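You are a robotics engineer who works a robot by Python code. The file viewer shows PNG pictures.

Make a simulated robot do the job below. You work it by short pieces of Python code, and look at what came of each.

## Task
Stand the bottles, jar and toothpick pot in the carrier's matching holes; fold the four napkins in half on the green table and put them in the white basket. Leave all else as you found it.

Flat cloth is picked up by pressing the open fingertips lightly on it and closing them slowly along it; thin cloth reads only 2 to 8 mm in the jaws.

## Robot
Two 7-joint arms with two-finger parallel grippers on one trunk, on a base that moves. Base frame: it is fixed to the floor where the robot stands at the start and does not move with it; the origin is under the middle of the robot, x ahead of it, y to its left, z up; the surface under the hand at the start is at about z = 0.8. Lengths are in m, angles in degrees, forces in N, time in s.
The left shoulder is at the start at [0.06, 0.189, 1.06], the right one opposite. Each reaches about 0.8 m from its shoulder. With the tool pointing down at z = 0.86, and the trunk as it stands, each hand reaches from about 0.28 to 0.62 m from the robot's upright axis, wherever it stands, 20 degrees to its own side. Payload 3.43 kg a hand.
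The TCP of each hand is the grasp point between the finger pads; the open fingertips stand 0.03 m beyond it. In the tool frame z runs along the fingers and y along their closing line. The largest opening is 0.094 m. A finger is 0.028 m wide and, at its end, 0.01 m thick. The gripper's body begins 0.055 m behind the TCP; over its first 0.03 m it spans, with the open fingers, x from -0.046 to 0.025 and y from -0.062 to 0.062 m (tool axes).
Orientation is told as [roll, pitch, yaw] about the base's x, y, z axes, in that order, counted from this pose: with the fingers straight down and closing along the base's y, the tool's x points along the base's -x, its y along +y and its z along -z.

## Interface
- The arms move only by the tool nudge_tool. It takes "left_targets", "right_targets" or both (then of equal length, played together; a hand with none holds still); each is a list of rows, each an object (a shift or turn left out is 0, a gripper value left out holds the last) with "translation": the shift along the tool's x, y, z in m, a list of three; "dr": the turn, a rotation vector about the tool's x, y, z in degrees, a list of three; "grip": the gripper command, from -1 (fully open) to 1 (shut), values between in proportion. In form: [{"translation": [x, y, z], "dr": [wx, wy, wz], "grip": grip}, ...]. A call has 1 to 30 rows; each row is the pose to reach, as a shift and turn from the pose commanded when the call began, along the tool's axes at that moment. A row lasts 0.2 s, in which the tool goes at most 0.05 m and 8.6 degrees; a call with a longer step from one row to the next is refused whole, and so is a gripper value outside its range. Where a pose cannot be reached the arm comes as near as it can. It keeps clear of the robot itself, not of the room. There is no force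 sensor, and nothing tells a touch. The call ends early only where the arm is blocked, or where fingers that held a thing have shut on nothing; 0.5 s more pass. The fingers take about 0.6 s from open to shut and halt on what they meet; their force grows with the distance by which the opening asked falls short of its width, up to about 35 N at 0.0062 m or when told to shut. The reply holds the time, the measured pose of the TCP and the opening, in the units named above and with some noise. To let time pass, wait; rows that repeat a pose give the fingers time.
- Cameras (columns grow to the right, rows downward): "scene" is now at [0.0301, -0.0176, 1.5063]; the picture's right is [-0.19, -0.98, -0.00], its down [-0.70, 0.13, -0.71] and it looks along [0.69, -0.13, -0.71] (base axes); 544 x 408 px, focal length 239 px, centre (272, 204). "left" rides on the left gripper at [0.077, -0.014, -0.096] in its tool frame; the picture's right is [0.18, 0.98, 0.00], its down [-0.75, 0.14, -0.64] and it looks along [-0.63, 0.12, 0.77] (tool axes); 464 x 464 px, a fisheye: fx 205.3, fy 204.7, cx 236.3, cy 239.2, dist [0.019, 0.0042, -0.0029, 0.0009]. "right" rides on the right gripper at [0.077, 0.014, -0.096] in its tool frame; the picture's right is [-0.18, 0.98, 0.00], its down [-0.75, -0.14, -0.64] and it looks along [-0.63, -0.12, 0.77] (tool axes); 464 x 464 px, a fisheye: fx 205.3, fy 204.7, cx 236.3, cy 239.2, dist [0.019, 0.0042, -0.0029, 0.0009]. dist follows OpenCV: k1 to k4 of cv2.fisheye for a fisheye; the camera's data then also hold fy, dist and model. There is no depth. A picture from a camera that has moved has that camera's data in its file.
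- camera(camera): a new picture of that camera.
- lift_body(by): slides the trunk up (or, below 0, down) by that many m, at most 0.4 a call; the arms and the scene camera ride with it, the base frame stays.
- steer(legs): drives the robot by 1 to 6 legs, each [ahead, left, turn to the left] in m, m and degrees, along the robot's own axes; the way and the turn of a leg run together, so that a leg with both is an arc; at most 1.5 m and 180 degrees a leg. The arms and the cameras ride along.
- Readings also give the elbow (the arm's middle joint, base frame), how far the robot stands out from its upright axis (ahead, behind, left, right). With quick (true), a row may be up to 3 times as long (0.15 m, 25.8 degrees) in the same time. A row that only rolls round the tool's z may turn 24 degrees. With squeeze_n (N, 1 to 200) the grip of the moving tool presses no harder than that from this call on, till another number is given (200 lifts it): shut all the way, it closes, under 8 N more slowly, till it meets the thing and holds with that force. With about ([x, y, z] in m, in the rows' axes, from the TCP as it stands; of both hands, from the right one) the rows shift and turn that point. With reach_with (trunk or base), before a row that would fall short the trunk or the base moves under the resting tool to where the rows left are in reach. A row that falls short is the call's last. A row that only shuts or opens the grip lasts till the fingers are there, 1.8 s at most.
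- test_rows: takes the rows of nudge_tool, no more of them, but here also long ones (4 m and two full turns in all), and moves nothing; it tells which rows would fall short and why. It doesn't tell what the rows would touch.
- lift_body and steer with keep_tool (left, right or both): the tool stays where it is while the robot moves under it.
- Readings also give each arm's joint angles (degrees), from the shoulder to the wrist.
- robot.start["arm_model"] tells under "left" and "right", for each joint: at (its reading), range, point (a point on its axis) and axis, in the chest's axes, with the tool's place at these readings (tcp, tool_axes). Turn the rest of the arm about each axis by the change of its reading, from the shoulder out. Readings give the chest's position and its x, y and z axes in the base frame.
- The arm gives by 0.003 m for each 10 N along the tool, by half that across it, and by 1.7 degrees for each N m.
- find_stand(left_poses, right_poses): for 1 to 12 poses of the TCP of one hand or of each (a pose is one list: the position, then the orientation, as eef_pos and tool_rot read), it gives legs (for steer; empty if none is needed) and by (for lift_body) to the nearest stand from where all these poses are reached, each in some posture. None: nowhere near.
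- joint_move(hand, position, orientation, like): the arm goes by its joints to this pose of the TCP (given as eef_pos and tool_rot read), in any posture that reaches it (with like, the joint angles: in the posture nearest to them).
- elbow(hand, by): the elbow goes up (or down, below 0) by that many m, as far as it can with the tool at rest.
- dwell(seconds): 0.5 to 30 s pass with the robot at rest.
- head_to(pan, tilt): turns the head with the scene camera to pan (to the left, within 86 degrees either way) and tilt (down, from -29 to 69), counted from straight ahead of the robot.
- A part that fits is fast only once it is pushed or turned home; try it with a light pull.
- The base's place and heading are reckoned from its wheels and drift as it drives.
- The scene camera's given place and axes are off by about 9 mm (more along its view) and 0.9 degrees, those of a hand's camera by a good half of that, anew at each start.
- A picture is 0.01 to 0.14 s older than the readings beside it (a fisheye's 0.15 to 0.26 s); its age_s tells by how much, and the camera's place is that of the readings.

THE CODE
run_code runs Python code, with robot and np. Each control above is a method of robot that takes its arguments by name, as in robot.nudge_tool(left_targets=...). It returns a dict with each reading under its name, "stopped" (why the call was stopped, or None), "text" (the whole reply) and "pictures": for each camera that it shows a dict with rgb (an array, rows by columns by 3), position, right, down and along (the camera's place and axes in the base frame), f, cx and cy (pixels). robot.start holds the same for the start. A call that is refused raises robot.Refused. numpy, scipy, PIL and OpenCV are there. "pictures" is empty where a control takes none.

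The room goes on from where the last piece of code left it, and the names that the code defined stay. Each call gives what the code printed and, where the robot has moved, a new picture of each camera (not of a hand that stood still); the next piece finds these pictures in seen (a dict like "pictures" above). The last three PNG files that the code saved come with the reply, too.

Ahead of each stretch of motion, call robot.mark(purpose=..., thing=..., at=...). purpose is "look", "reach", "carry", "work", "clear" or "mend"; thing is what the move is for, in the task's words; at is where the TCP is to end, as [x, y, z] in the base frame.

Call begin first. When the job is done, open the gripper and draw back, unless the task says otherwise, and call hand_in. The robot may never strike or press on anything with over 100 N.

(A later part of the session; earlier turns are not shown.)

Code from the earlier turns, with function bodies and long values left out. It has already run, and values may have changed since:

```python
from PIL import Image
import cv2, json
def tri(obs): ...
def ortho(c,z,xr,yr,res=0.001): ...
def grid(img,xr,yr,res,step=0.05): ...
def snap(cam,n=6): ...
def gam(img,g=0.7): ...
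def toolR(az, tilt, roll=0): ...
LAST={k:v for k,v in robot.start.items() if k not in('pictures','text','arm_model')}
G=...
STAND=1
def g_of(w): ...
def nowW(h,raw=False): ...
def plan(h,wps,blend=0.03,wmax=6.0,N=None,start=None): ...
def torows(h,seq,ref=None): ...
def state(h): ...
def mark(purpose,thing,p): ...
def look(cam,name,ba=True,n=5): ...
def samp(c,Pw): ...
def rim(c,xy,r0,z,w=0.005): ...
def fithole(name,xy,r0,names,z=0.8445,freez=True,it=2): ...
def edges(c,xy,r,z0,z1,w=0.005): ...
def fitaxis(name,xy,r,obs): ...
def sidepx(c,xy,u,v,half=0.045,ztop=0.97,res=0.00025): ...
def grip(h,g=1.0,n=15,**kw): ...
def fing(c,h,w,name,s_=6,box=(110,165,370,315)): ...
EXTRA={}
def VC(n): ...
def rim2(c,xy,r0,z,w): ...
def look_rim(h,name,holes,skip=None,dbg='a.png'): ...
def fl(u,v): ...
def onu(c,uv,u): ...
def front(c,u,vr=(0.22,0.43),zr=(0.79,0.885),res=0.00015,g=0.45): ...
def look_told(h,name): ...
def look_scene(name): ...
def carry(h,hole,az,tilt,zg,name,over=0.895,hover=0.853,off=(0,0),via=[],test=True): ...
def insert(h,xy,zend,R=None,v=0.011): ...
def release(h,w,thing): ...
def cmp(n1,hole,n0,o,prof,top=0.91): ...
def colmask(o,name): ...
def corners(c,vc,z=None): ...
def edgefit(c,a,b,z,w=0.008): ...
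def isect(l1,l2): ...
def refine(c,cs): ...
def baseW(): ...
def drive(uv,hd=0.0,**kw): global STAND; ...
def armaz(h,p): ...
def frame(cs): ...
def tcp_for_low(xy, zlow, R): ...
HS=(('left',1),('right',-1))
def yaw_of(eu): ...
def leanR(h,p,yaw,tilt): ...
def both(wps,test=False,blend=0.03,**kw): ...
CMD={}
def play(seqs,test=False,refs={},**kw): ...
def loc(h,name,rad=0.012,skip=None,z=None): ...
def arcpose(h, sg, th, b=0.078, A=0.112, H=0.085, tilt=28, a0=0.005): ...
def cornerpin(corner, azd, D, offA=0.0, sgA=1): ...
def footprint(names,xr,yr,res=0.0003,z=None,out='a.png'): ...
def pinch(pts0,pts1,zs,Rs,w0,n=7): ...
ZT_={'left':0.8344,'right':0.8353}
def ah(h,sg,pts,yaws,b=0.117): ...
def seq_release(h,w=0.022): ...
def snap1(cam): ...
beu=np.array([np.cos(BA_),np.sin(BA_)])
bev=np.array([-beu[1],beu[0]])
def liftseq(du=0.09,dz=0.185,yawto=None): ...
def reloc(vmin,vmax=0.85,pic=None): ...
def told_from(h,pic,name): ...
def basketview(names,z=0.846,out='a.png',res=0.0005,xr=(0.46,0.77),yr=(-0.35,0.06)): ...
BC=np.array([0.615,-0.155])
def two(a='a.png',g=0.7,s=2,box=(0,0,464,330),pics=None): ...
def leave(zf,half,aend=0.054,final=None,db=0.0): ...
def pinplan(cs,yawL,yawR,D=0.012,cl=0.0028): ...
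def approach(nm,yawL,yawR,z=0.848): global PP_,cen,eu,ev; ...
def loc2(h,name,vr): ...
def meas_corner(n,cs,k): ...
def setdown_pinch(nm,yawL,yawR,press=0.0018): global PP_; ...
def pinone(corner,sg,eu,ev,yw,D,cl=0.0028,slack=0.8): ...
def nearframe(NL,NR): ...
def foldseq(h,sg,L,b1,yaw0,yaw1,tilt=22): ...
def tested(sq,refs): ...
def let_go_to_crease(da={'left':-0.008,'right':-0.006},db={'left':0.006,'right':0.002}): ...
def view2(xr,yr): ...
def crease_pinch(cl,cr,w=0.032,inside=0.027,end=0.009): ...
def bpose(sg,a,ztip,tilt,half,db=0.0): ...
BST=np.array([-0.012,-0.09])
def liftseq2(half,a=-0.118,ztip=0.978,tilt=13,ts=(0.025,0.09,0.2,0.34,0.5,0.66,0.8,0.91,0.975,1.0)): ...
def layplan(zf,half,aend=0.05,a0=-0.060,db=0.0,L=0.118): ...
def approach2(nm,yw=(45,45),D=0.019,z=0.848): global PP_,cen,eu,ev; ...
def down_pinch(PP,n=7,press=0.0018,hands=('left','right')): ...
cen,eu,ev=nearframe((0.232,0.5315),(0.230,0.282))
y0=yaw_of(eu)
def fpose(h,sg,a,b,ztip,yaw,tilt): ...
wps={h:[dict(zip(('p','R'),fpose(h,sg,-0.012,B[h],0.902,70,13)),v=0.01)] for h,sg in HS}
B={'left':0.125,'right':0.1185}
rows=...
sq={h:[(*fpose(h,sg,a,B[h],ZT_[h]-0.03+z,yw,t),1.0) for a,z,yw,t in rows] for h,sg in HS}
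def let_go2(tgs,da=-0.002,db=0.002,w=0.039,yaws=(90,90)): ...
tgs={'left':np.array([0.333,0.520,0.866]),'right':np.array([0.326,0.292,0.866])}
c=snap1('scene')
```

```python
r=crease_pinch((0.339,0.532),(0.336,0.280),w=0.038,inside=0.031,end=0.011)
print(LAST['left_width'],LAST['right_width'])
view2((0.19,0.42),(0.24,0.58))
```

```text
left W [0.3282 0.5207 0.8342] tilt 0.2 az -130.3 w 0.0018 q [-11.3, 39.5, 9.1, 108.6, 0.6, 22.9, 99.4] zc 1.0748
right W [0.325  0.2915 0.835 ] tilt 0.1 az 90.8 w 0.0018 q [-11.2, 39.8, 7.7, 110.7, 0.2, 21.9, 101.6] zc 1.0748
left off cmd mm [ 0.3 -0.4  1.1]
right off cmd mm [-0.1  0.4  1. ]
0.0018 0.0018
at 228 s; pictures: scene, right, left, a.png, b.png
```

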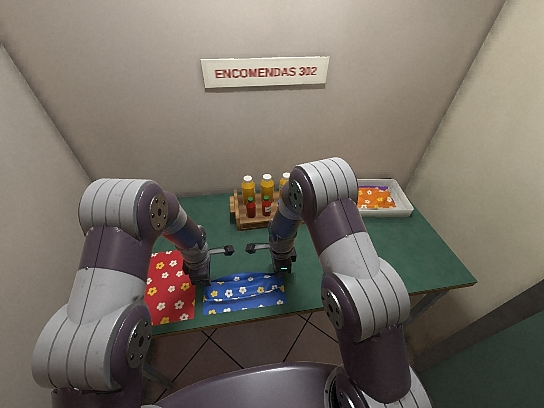

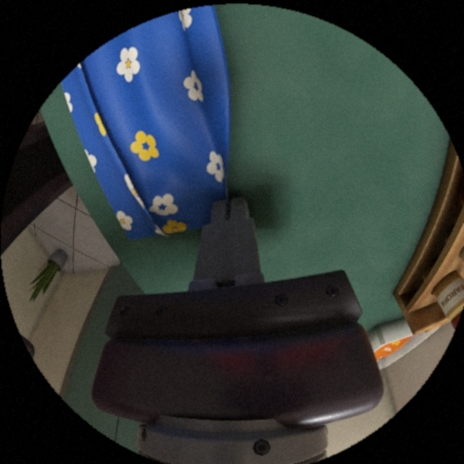

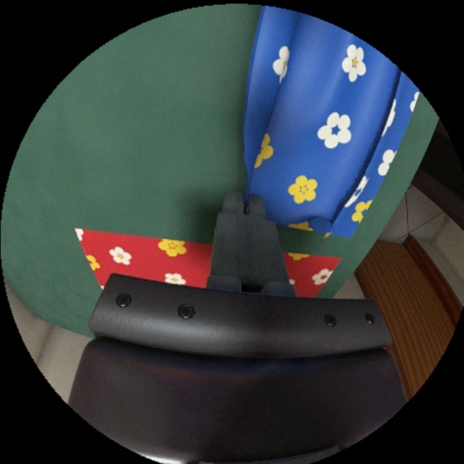

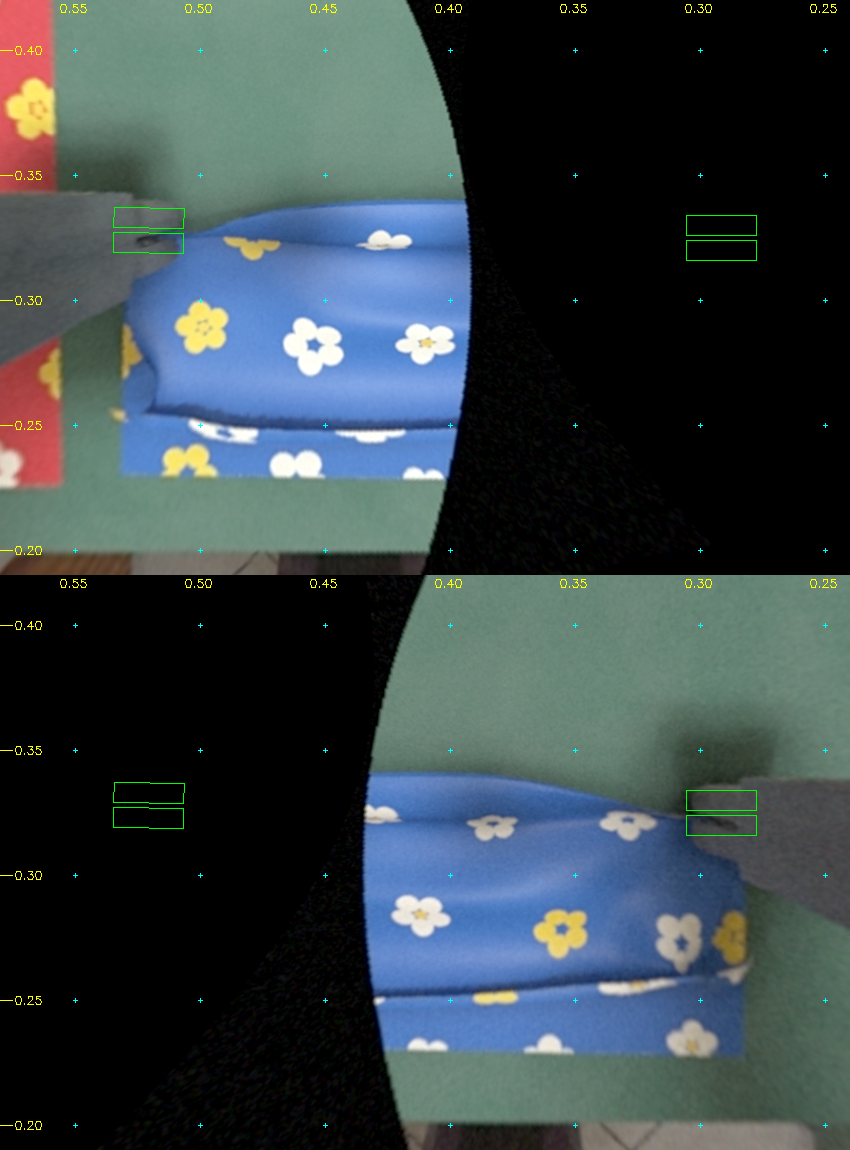

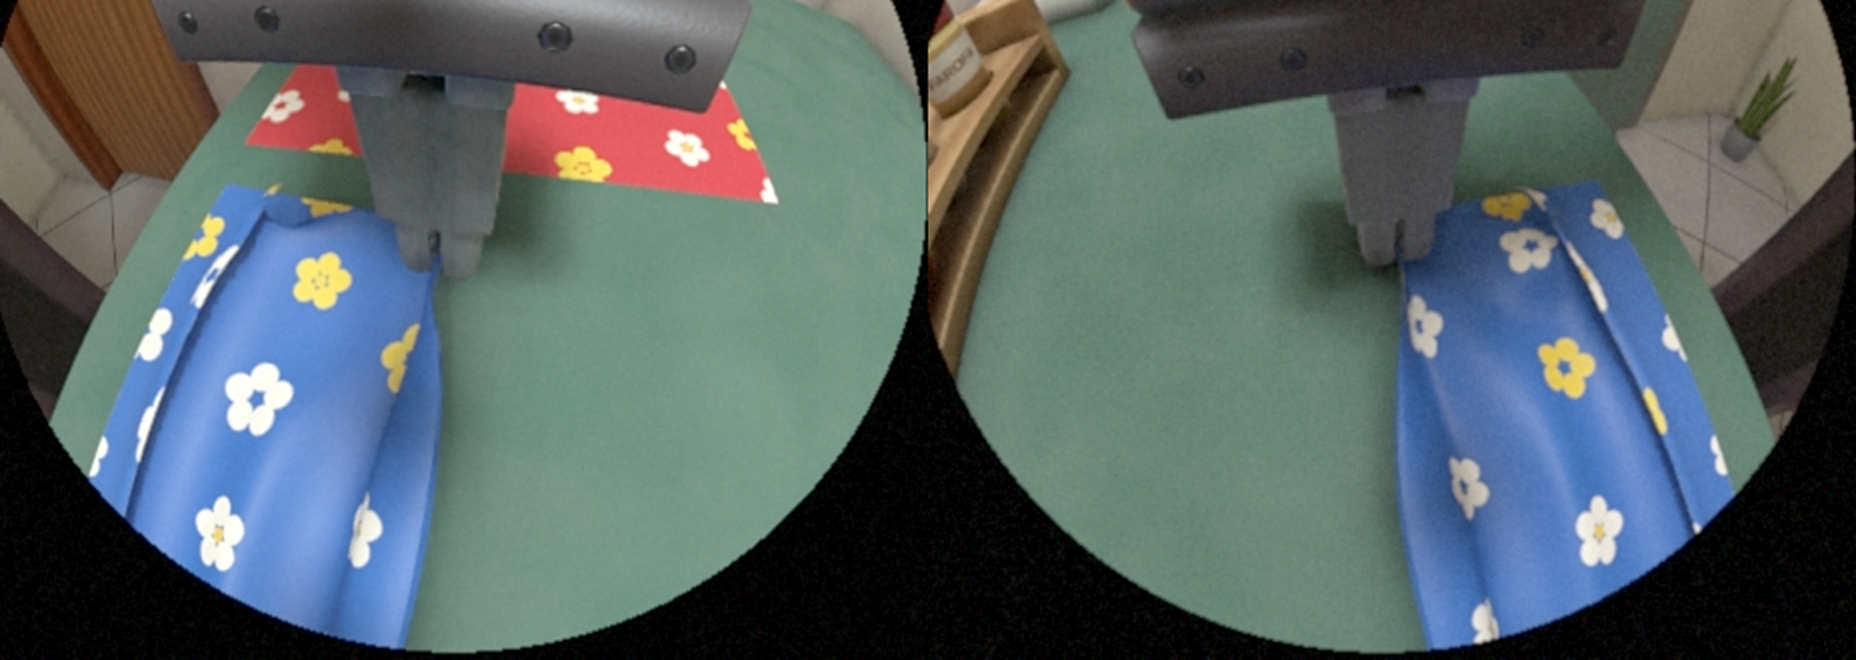

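```python
YW={1:90.0,-1:-90.0}
half=np.linalg.norm(CMD['left'][0][:2]-CMD['right'][0][:2])/2; print(half)
half=0.115
sq=liftseq2(half); print(sq['left'][-1][0],sq['right'][-1][0])
if tested(sq,CMD):
    mark('carry','blue napkin',bpose(1,0.045,0.83,28,half)[0])
    r=play(sq,refs=dict(CMD))
    print(LAST['left_width'],LAST['right_width'])
```

```text
0.1150089282551042
[0.4177 0.4691 1.0072] [0.3869 0.2411 1.0072]
every row is in reach
left W [0.4188 0.4679 1.0079] tilt 12.7 az -8.2 w 0.0018 q [-16.3, 31.6, -2.4, 94.8, -2.3, 43.3, 99.4] zc 1.0748
right W [0.3883 0.2412 1.007 ] tilt 12.8 az -7.3 w 0.0018 q [-4.3, 23.7, -1.5, 107.7, -4.3, 37.7, 105.5] zc 1.0748
left off cmd mm [ 1.1 -1.2  0.7]
right off cmd mm [ 1.4  0.1 -0.3]
0.0018 0.0018
at 230 s; pictures: scene, right, left
```

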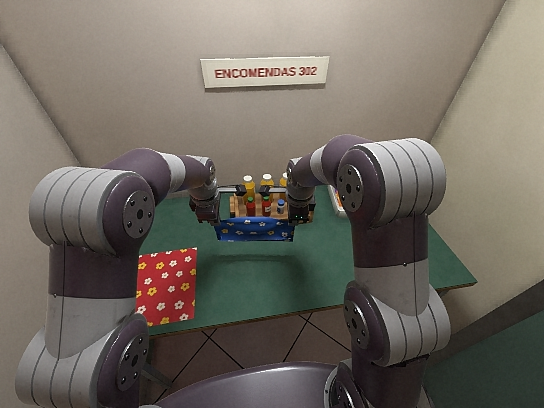

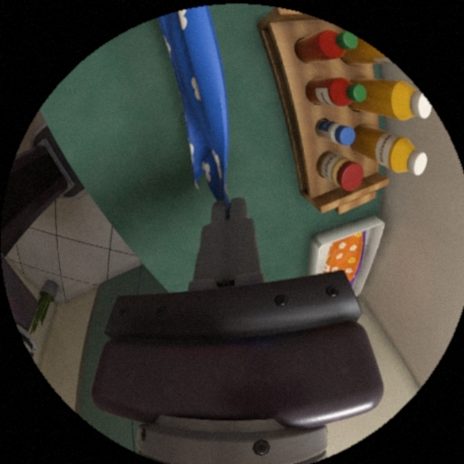

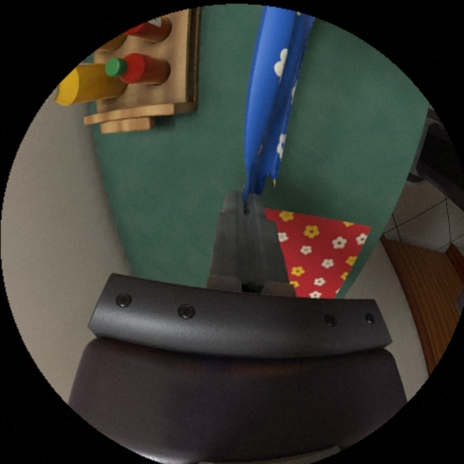

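```python
pl=snap1('left'); told_from('left',pl,'LW'); c=snap1('scene'); v=reloc(0.55,pic=c); EXTRA['SW']=EXTRA['S']
xr,yr=(-0.7,0.9),(0.3,1.5)
ims=[grid(gam(ortho(VC(n),0.0,xr,yr,0.002),0.6),xr,yr,0.002,0.1) for n in ('LW','SW')]
Image.fromarray(np.hstack(ims)).save('a.png')
r=drive(BST); print(r['stopped'])
for h,_ in HS: state(h)
pics={h:snap1(h) for h,_ in HS}; told_from('left',pics['left'],'L'); told_from('right',pics['right'],'R')
c=snap1('scene'); v=reloc(0.55,pic=c)
basketview(['S','L','R'],out='c.png',res=0.0007)
```

```text
reloc 11 of 11 shift [ 0.13 -0.06 -0.  ] base (array([-0.101 ,  0.4033]), np.float64(0.4216151186391343))
leg [ 0.085 -0.494  0.   ] base (array([-0.0214, -0.0904]), np.float64(0.12161511863913392)) [0.56, 0.26, 0.27, 0.26]
None
left W [ 0.5023 -0.029   1.0073] tilt 12.7 az -9.0 w 0.0018 q [-16.2, 31.5, -2.3, 95.0, -2.3, 43.2, 99.4] zc 1.0748
right W [ 0.4704 -0.2558  1.007 ] tilt 12.9 az -7.7 w 0.0018 q [-4.3, 23.6, -1.5, 107.7, -4.2, 37.6, 105.4] zc 1.0748
too few flowers 1
at 234 s; pictures: scene, right, left, a.png, c.png
```

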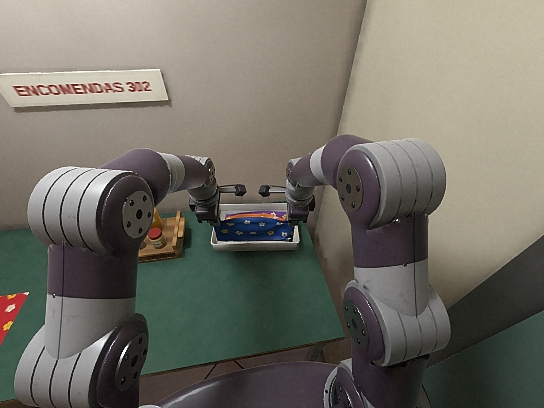

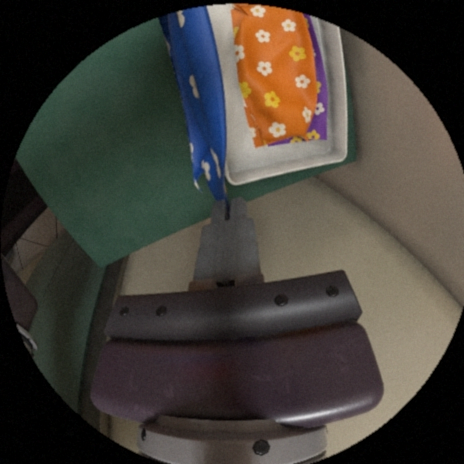

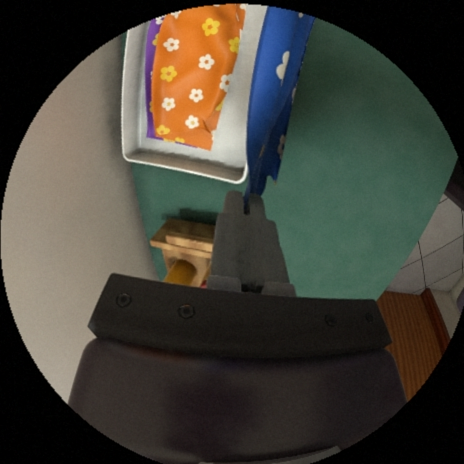

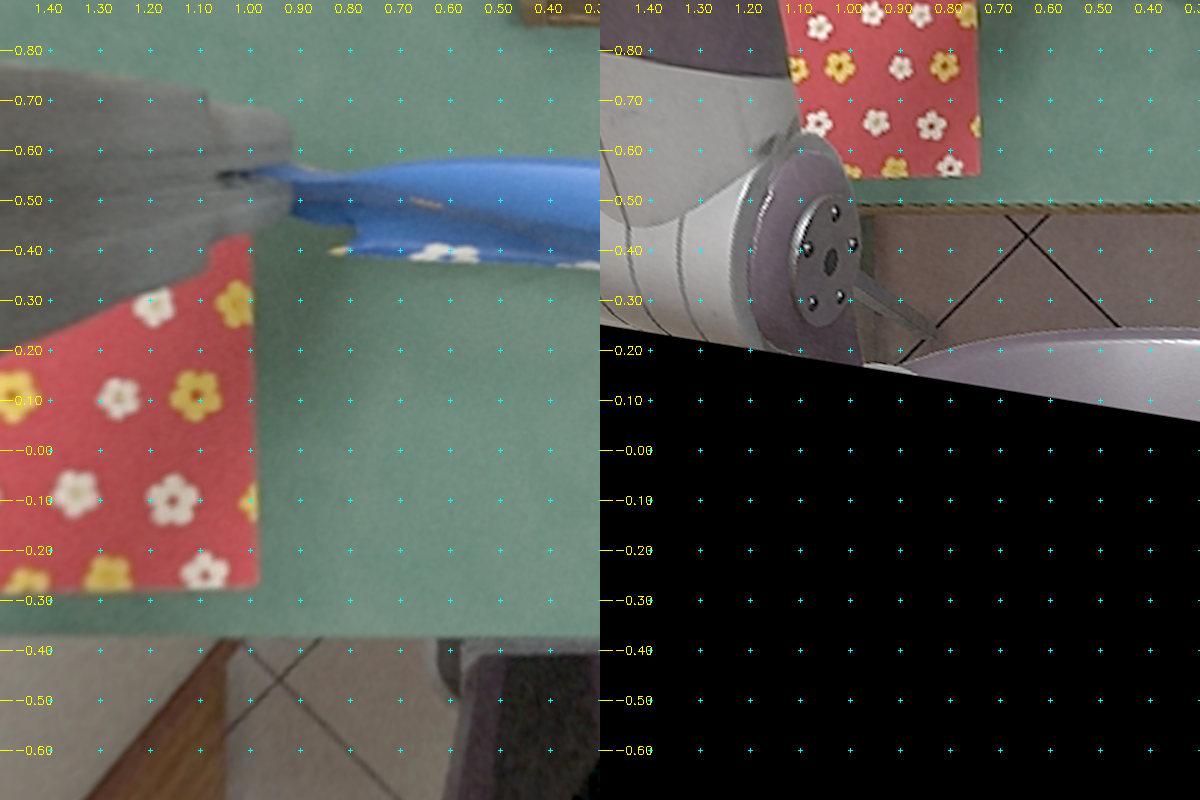

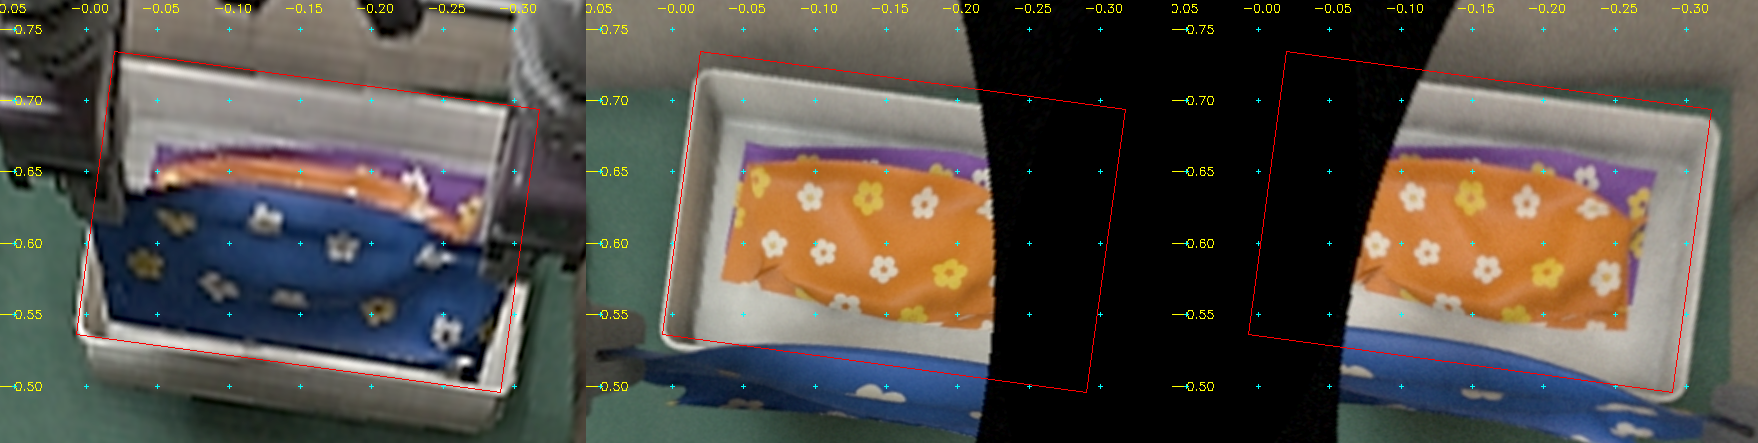

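```python
G['stand'][STAND]=G['stand'][STAND]+np.array([0.006,0.004,0])
print(baseW(),nowW('left')[0])
zf=0.818; aend=0.042
wps=layplan(zf,half,aend,a0=-0.060,L=0.098)
n=max(len(plan(h,wps[h])) for h in wps); sq={h:plan(h,wps[h],N=n) for h in wps}
print(n)
if tested(sq,{}):
    r=play(sq)
    pics={h:snap1(h) for h,_ in HS}; told_from('left',pics['left'],'L'); told_from('right',pics['right'],'R')
    two('b.png',pics=pics); print(LAST['left_width'],LAST['right_width'])
```

```text
(array([-0.0154, -0.0864]), np.float64(0.12161511863913392)) [ 0.5083 -0.025   1.0073]
13
every row is in reach
left W [ 0.6583 -0.0462  0.8579] tilt 27.9 az -7.6 w 0.0018 q [-14.7, 64.0, -0.3, 65.2, -8.2, 23.4, 103.6] zc 1.0748
right W [ 0.6272 -0.2743  0.858 ] tilt 27.9 az -7.7 w 0.0018 q [-1.7, 54.2, 3.8, 81.2, -18.5, 14.0, 116.4] zc 1.0748
left off cmd mm [ 0.2 -1.4 -0.5]
right off cmd mm [-0.1 -1.6 -0.5]
0.0018 0.0018
at 238 s; pictures: scene, right, left, b.png
```

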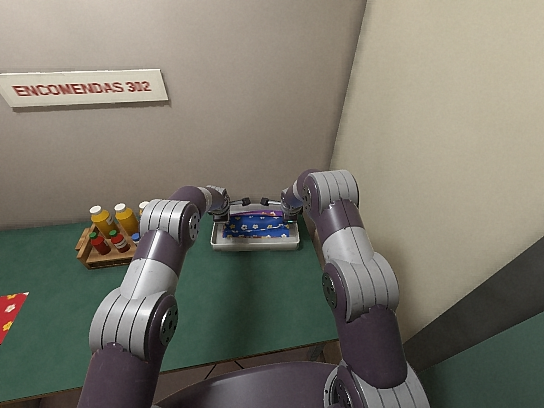

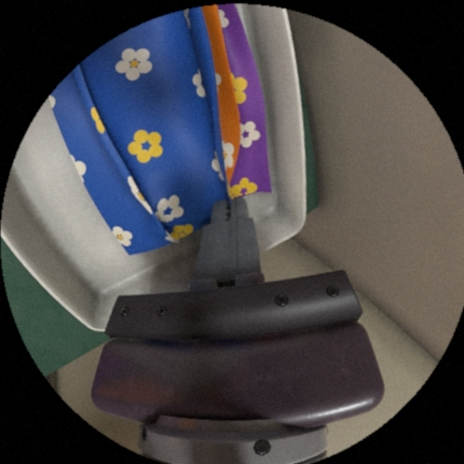

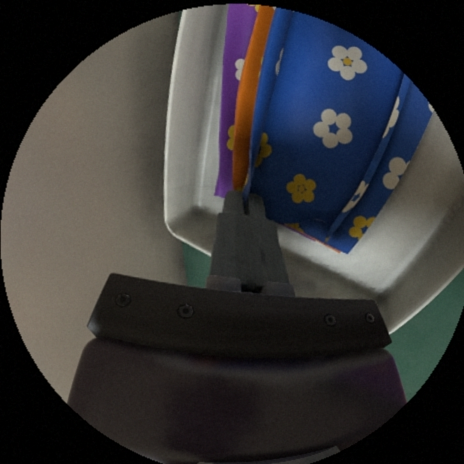

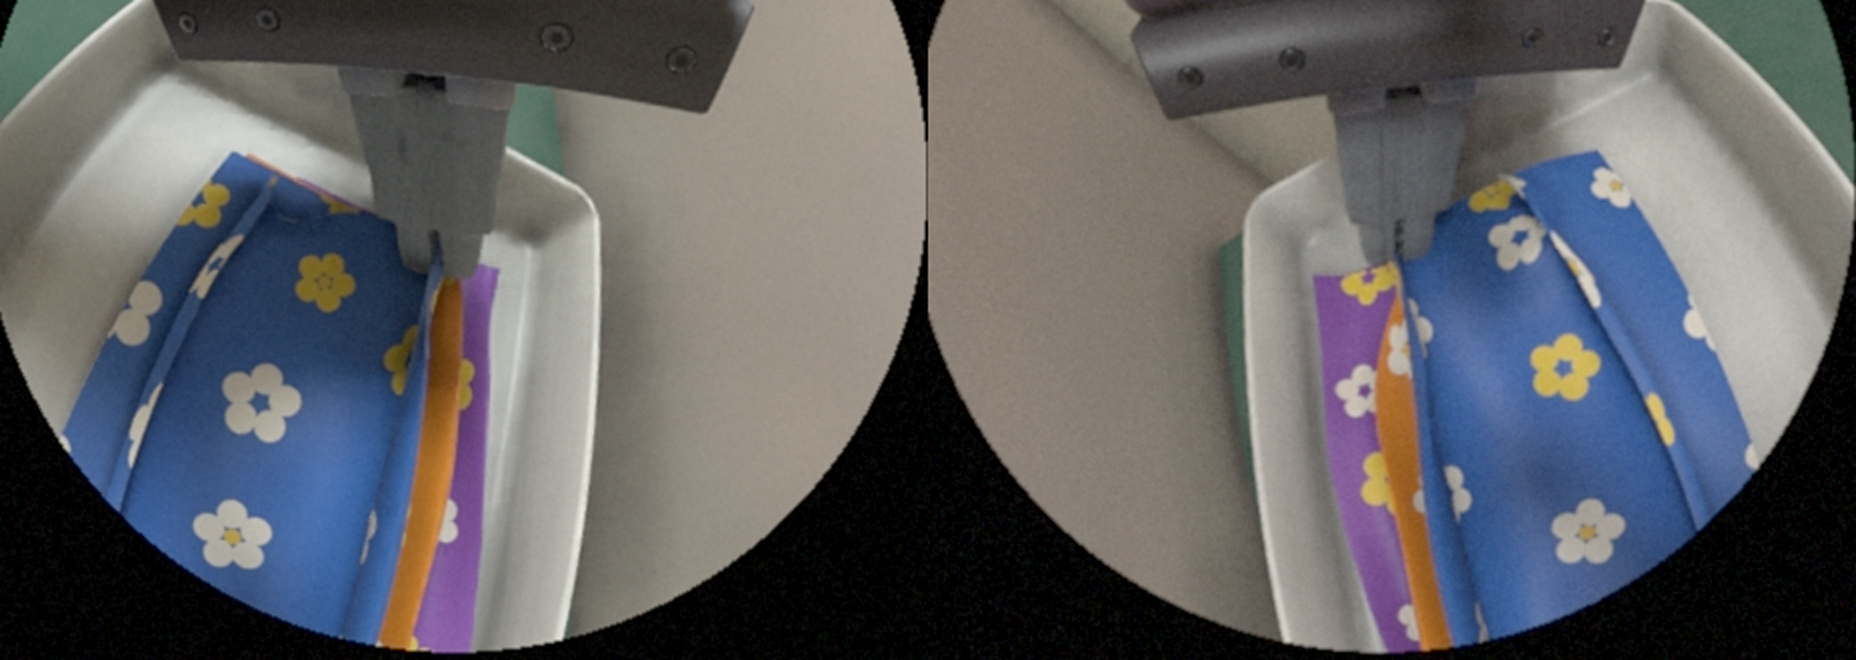

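```python
pics={h:snap(h,3)[0] for h,_ in HS}; told_from('left',pics['left'],'L'); told_from('right',pics['right'],'R')
c=snap('scene',3)[0]; v=reloc(0.55,pic=c)
def zoom(pic,x0,x1,y0,y1,K,g=0.6,step=10):
    im=cv2.resize(gam(pic['rgb'][y0:y1,x0:x1].copy(),g),None,fx=K,fy=K,interpolation=cv2.INTER_CUBIC)
    for k in range((x0//step+1)*step,x1,step):
        X=int((k-x0+.5)*K); cv2.line(im,(X,0),(X,6),(255,255,0)); cv2.putText(im,str(k),(X-12,18),0,0.4,(255,255,0))
    for k in range((y0//step+1)*step,y1,step):
        Y=int((k-y0+.5)*K); cv2.line(im,(0,Y),(6,Y),(255,255,0)); cv2.putText(im,str(k),(8,Y+4),0,0.4,(255,255,0))
    return im
Image.fromarray(np.hstack([zoom(pics['left'],280,410,130,270,6),zoom(pics['right'],80,210,130,270,6)])).save('a.png')
Image.fromarray(zoom(c,205,305,195,255,14,0.7)).save('b.png')
```

```text
too few flowers 1
at 238 s; pictures: a.png, b.png
```

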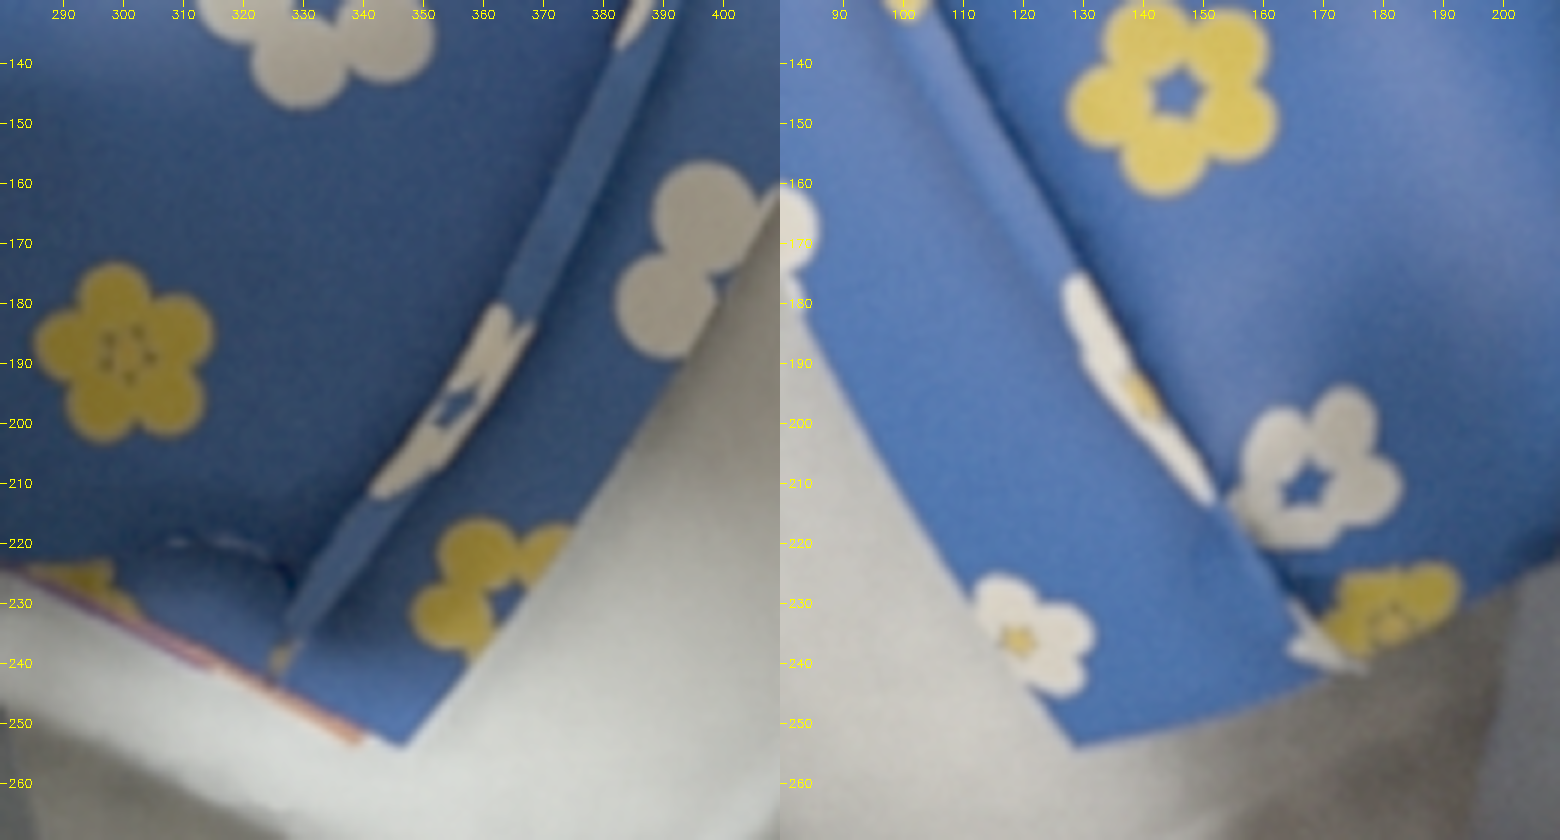

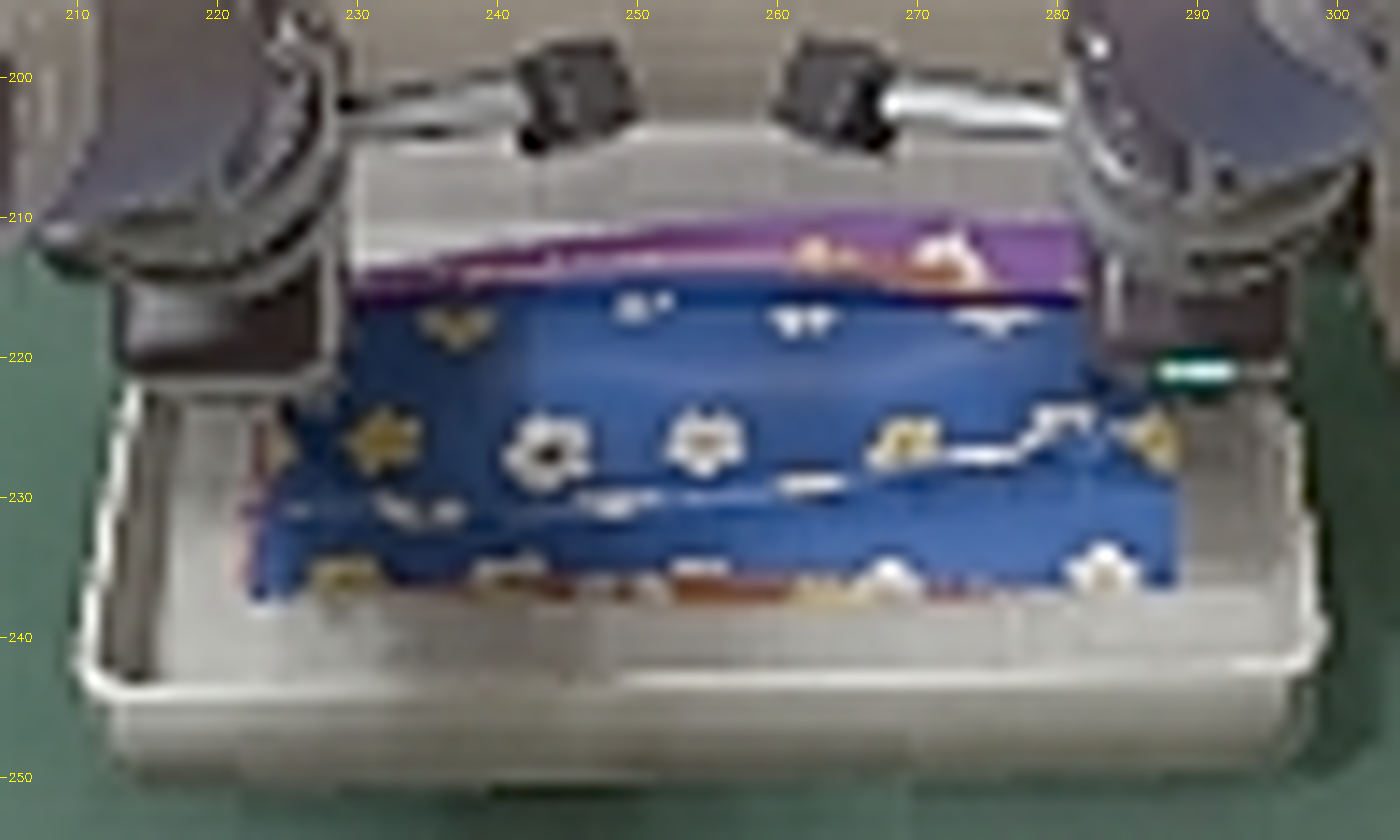

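```python
def ab(P3): d=P3[:2]-BC; return np.array([d@beu,d@bev,P3[2]]).round(4)
for nm,n,uv,us in (('top L','L',(325.5,241),(225.3,231)),('bot L','L',(346.5,254),(222.5,237.3)),('w480','L',(355,197),(234.5,230.7)),('yel L','L',(300.5,188.5),(232,226)),
                   ('top R','R',(176,241),(285.5,224.5)),('bot R','R',(129,254),(288.5,236.3)),('w324','R',(140,195),(275.5,226.8)),('yel R','R',(145.5,145),(269,226)),('white R','R',(167,211),(280.7,224.5))):
    P3,e=tri([(VC(n),uv),(VC('S'),us)]); print(nm,ab(P3),e)
```

```text
top L [-0.0193  0.1134  0.821 ] [1.2, 0.2]
bot L [-0.0403  0.1224  0.81  ] [0.5, 0.1]
w480 [-0.0215  0.0775  0.8237] [1.2, 0.2]
yel L [0.0112 0.091  0.8123] [0.4, 0.1]
top R [-0.0041 -0.1132  0.8355] [0.9, 0.2]
bot R [-0.0424 -0.122   0.8115] [0.8, 0.2]
w324 [-0.0122 -0.0749  0.832 ] [0.3, 0.1]
yel R [ 0.0021 -0.0507  0.8201] [0.3, 0.0]
white R [-0.0006 -0.0942  0.8302] [1.5, 0.3]
at 238 s; pictures: none, as the robot has not moved
```

```python
sq={h:[(*bpose(sg,aend+da,zf+0.014+dz,t,half-db),g_of(w)) for da,dz,w,t,db in ((0.001,0.001,0.016,28,0),(0.005,0.002,0.016,28,0),(0.013,0.006,0.016,28,0),(0.019,0.016,0.016,28,0),(0.014,0.032,0.016,27,0.004),(-0.004,0.038,0.016,26,0.012))] for h,sg in HS}
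if tested(sq,CMD):
    mark('clear','blue napkin',sq['left'][-1][0])
    r=play(sq,refs=dict(CMD))
    pics={h:snap1(h) for h,_ in HS}; told_from('left',pics['left'],'L'); told_from('right',pics['right'],'R')
    c=snap('scene',2)[0]; v=reloc(0.55,pic=c)
    two('a.png',pics=pics); Image.fromarray(zoom(c,205,305,195,255,14,0.7)).save('b.png')
```

```text
every row is in reach
left W [ 0.6537 -0.0573  0.8966] tilt 25.9 az -7.4 w 0.0159 q [-15.9, 61.0, -2.1, 64.7, -7.1, 30.8, 103.4] zc 1.0748
right W [ 0.6257 -0.2614  0.8963] tilt 25.9 az -7.3 w 0.0156 q [-3.0, 50.9, 1.4, 81.4, -12.4, 21.1, 111.5] zc 1.0748
left off cmd mm [ 0.2 -1.  -0.3]
right off cmd mm [-0.1 -1.  -0.7]
too few flowers 1
at 240 s; pictures: scene, right, left, a.png, b.png
```

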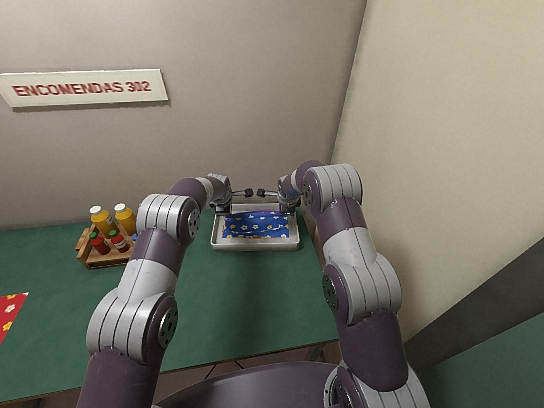

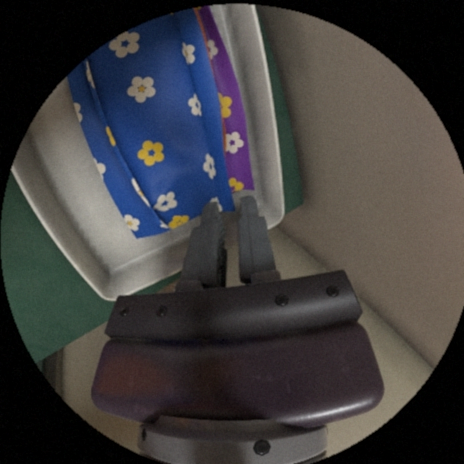

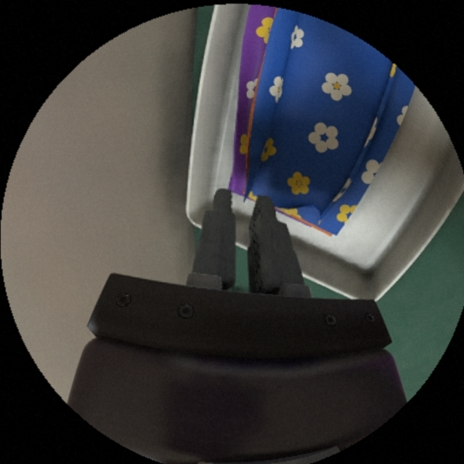

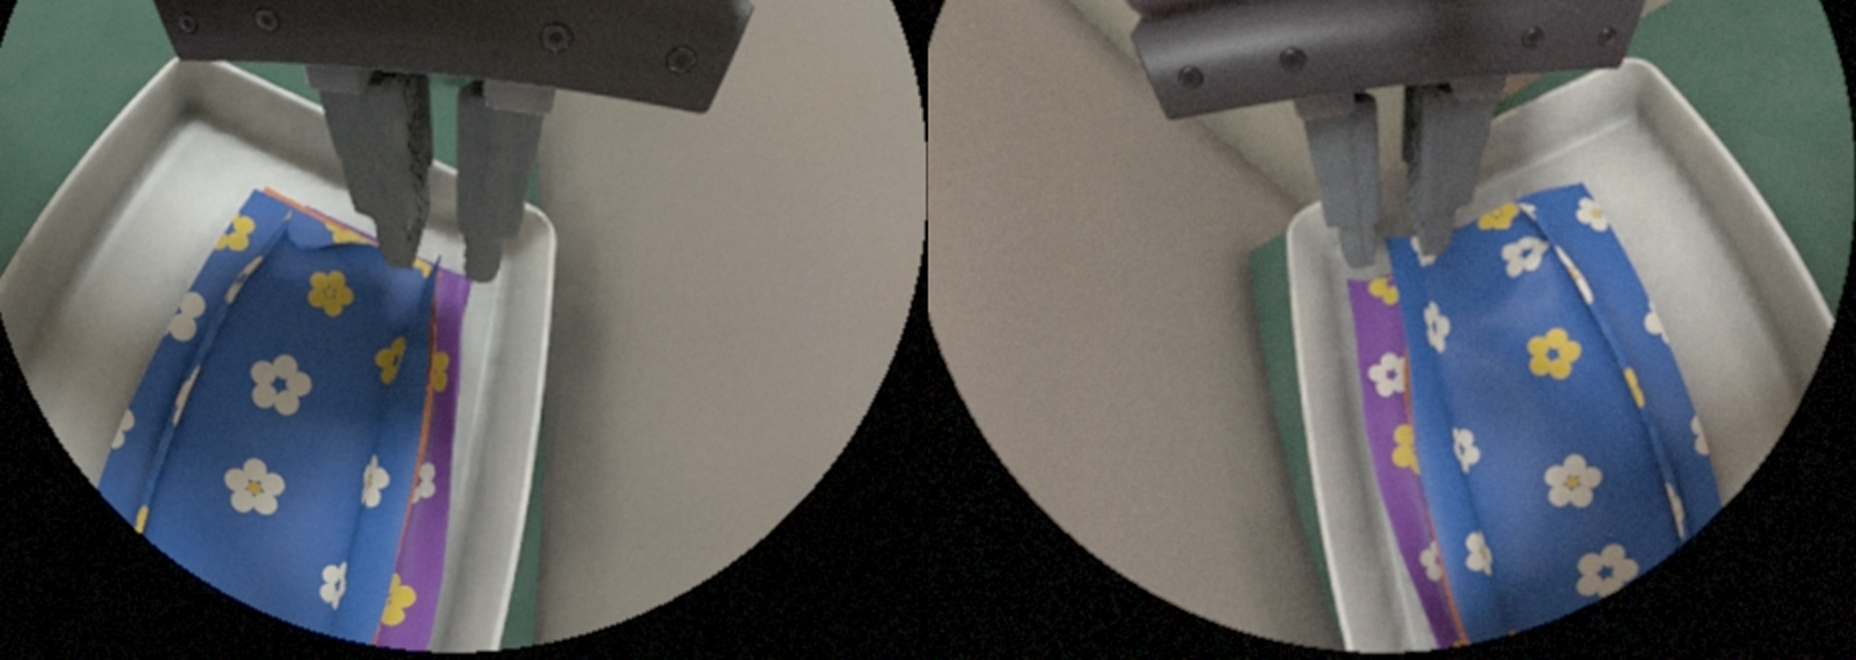

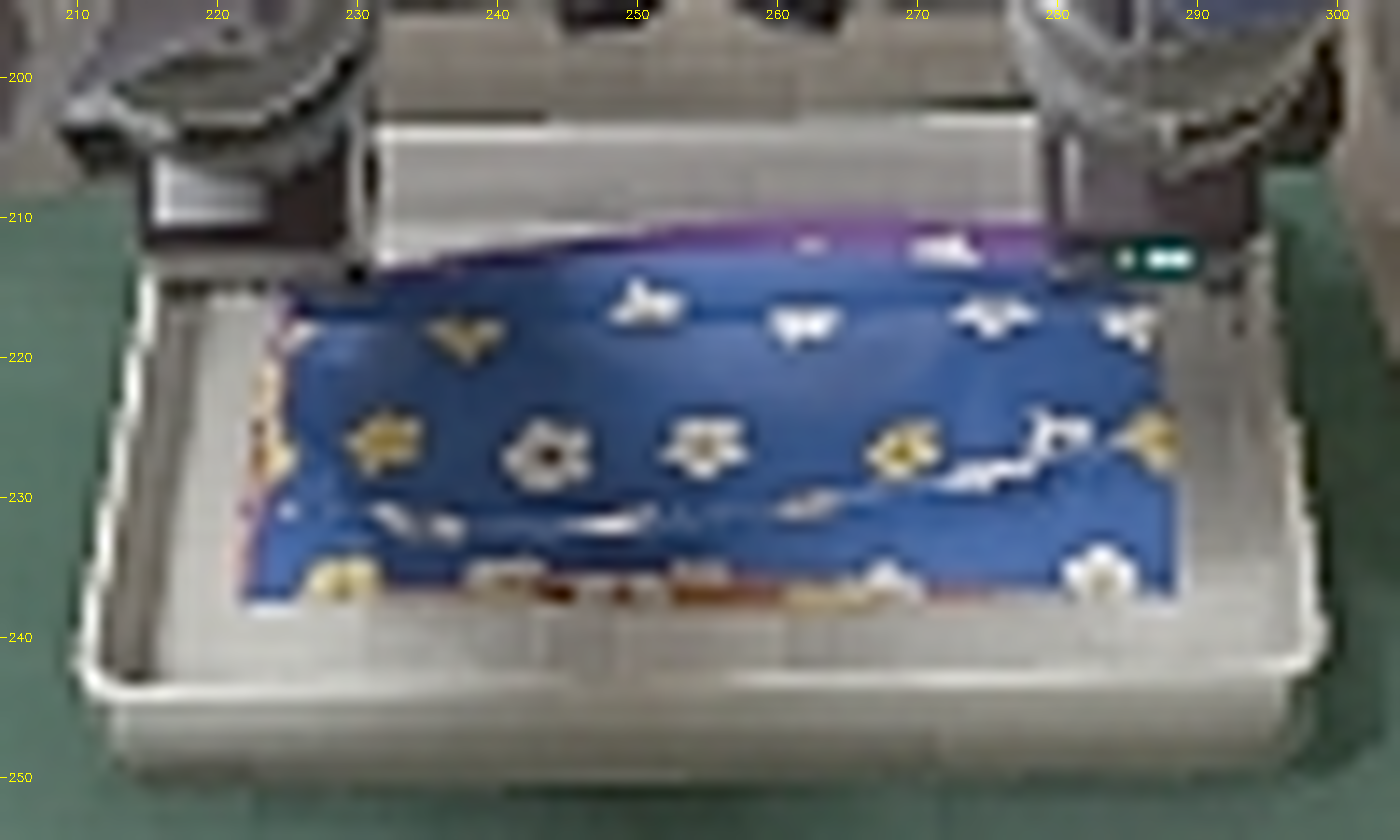

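```python
rows=[(0.033,0.858,25,1.0),(0.024,0.838,24,1.0),(0.016,0.825,24,1.0),(0.006,0.821,24,1.0),(-0.008,0.8205,24,1.0),(-0.021,0.820,24,1.0),(-0.031,0.8195,24,1.0),(-0.034,0.8195,24,1.0),(-0.035,0.830,24,1.0),(-0.037,0.852,23,1.0),(-0.042,0.878,22,1.0),(-0.046,0.89,21,1.0)]
sq={h:[(*bpose(sg,a,z,t,0.104),g) for a,z,t,g in rows] for h,sg in HS}
if tested(sq,CMD):
    mark('mend','blue napkin',sq['right'][7][0])
    r=play(sq,refs=dict(CMD))
    pics={h:snap1(h) for h,_ in HS}; told_from('left',pics['left'],'L'); told_from('right',pics['right'],'R')
    c=snap('scene',2)[0]; v=reloc(0.55,pic=c)
    two('a.png',pics=pics); Image.fromarray(zoom(c,205,305,195,255,14,0.7)).save('b.png')
```

```text
every row is in reach
left W [ 0.5731 -0.0459  0.918 ] tilt 20.8 az -7.6 w 0.0 q [-17.0, 43.8, 4.3, 84.6, -7.3, 26.7, 105.1] zc 1.0748
right W [ 0.5451 -0.2514  0.9176] tilt 20.8 az -7.3 w 0.0 q [-4.5, 36.7, 5.4, 98.2, -12.2, 19.7, 113.0] zc 1.0748
left off cmd mm [ 0.5 -1.5  0. ]
right off cmd mm [ 0.2 -1.  -0.4]
too few flowers 1
at 243 s; pictures: scene, right, left, a.png, b.png
```

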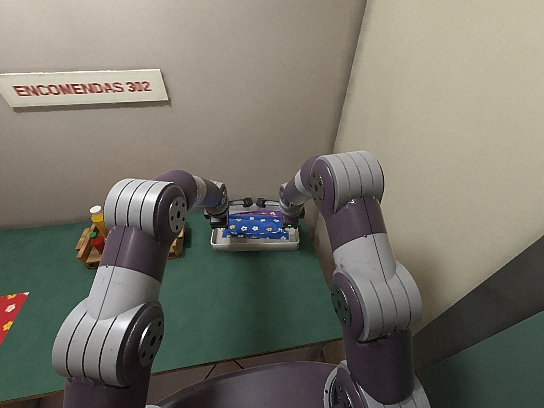

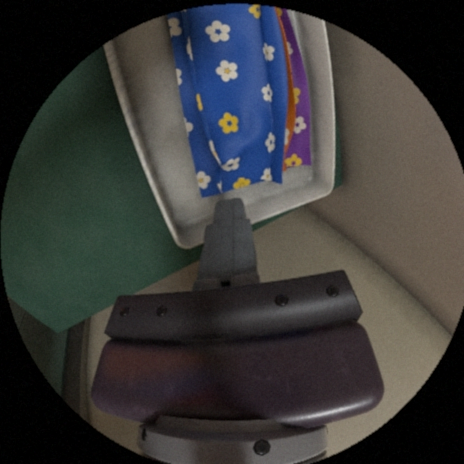

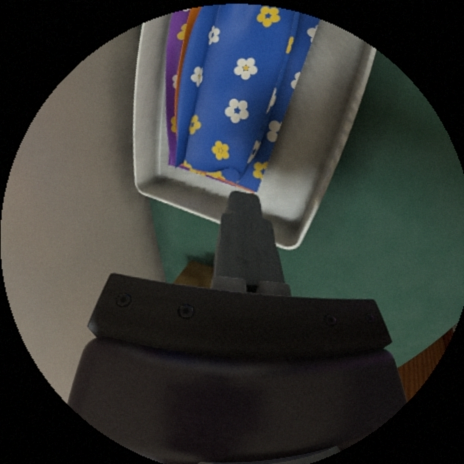

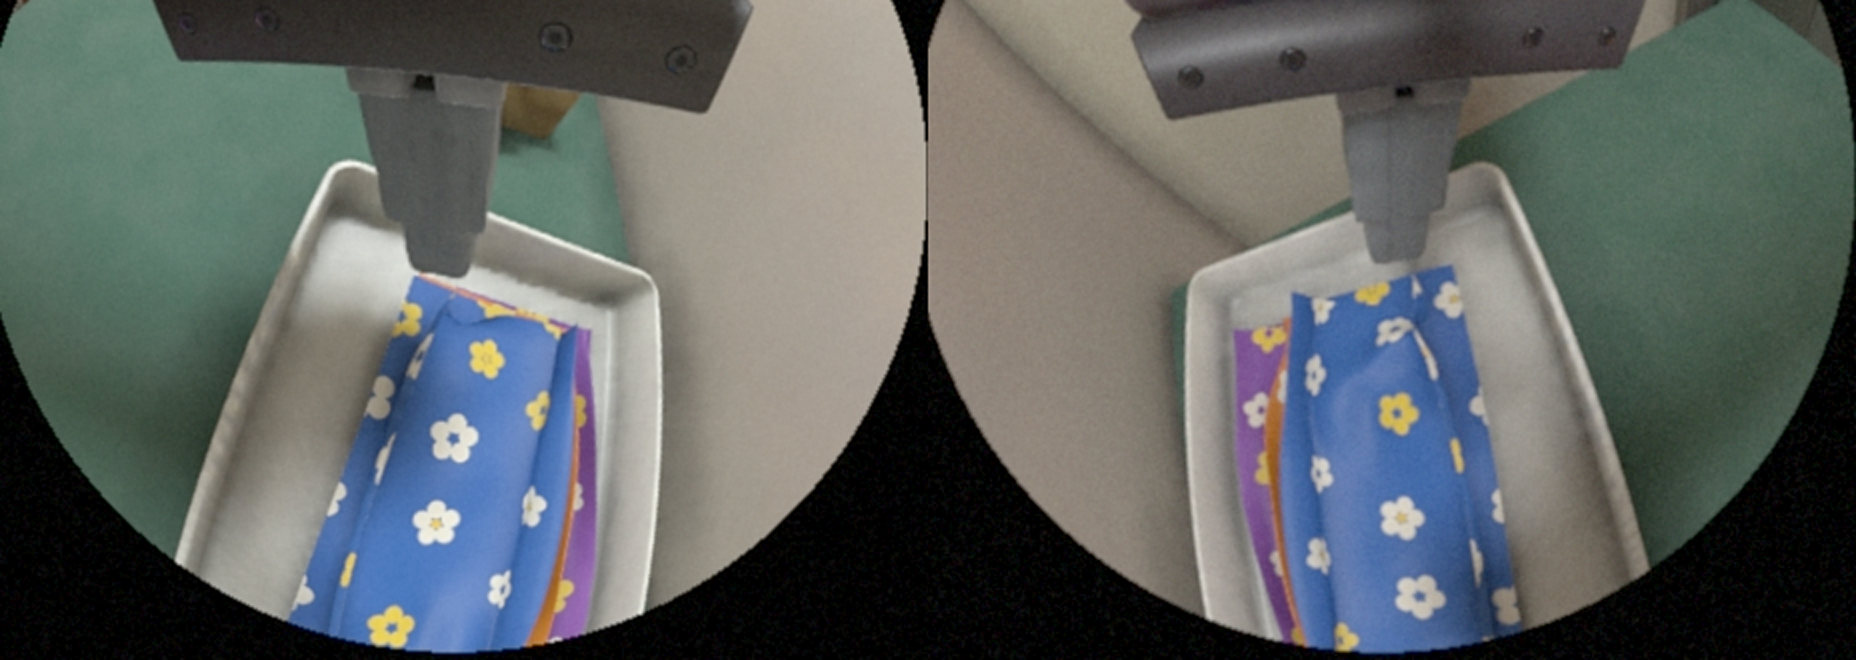

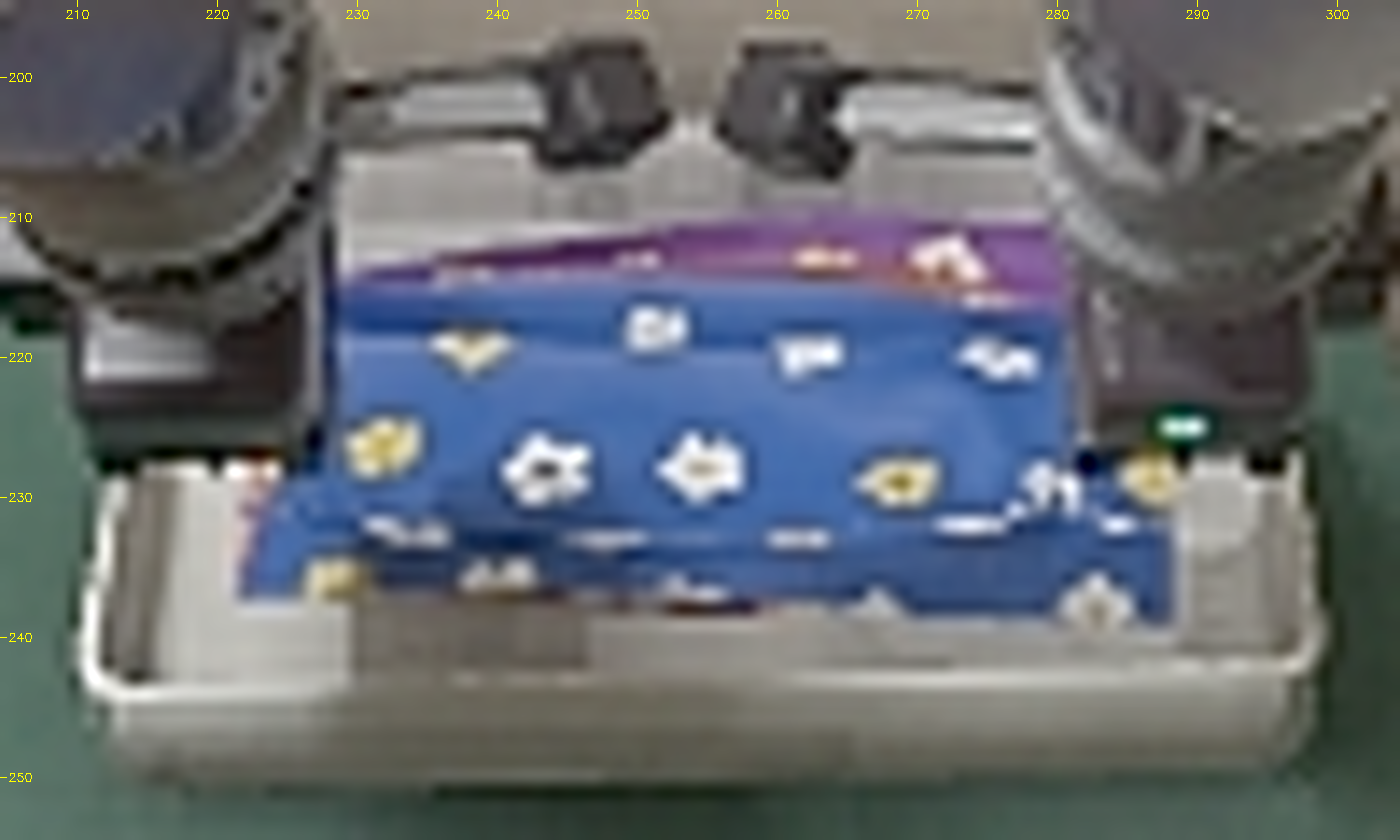

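```python
pics={h:snap(h,2)[0] for h,_ in HS}; told_from('left',pics['left'],'L'); told_from('right',pics['right'],'R')
Image.fromarray(np.hstack([zoom(pics['left'],160,300,110,210,6),zoom(pics['right'],170,310,110,210,6)])).save('a.png')
basketview(['L','R'],z=0.815,out='c.png',res=0.0004,xr=(0.5,0.74),yr=(-0.32,0.02))
```

```text
at 243 s; pictures: a.png, c.png
```

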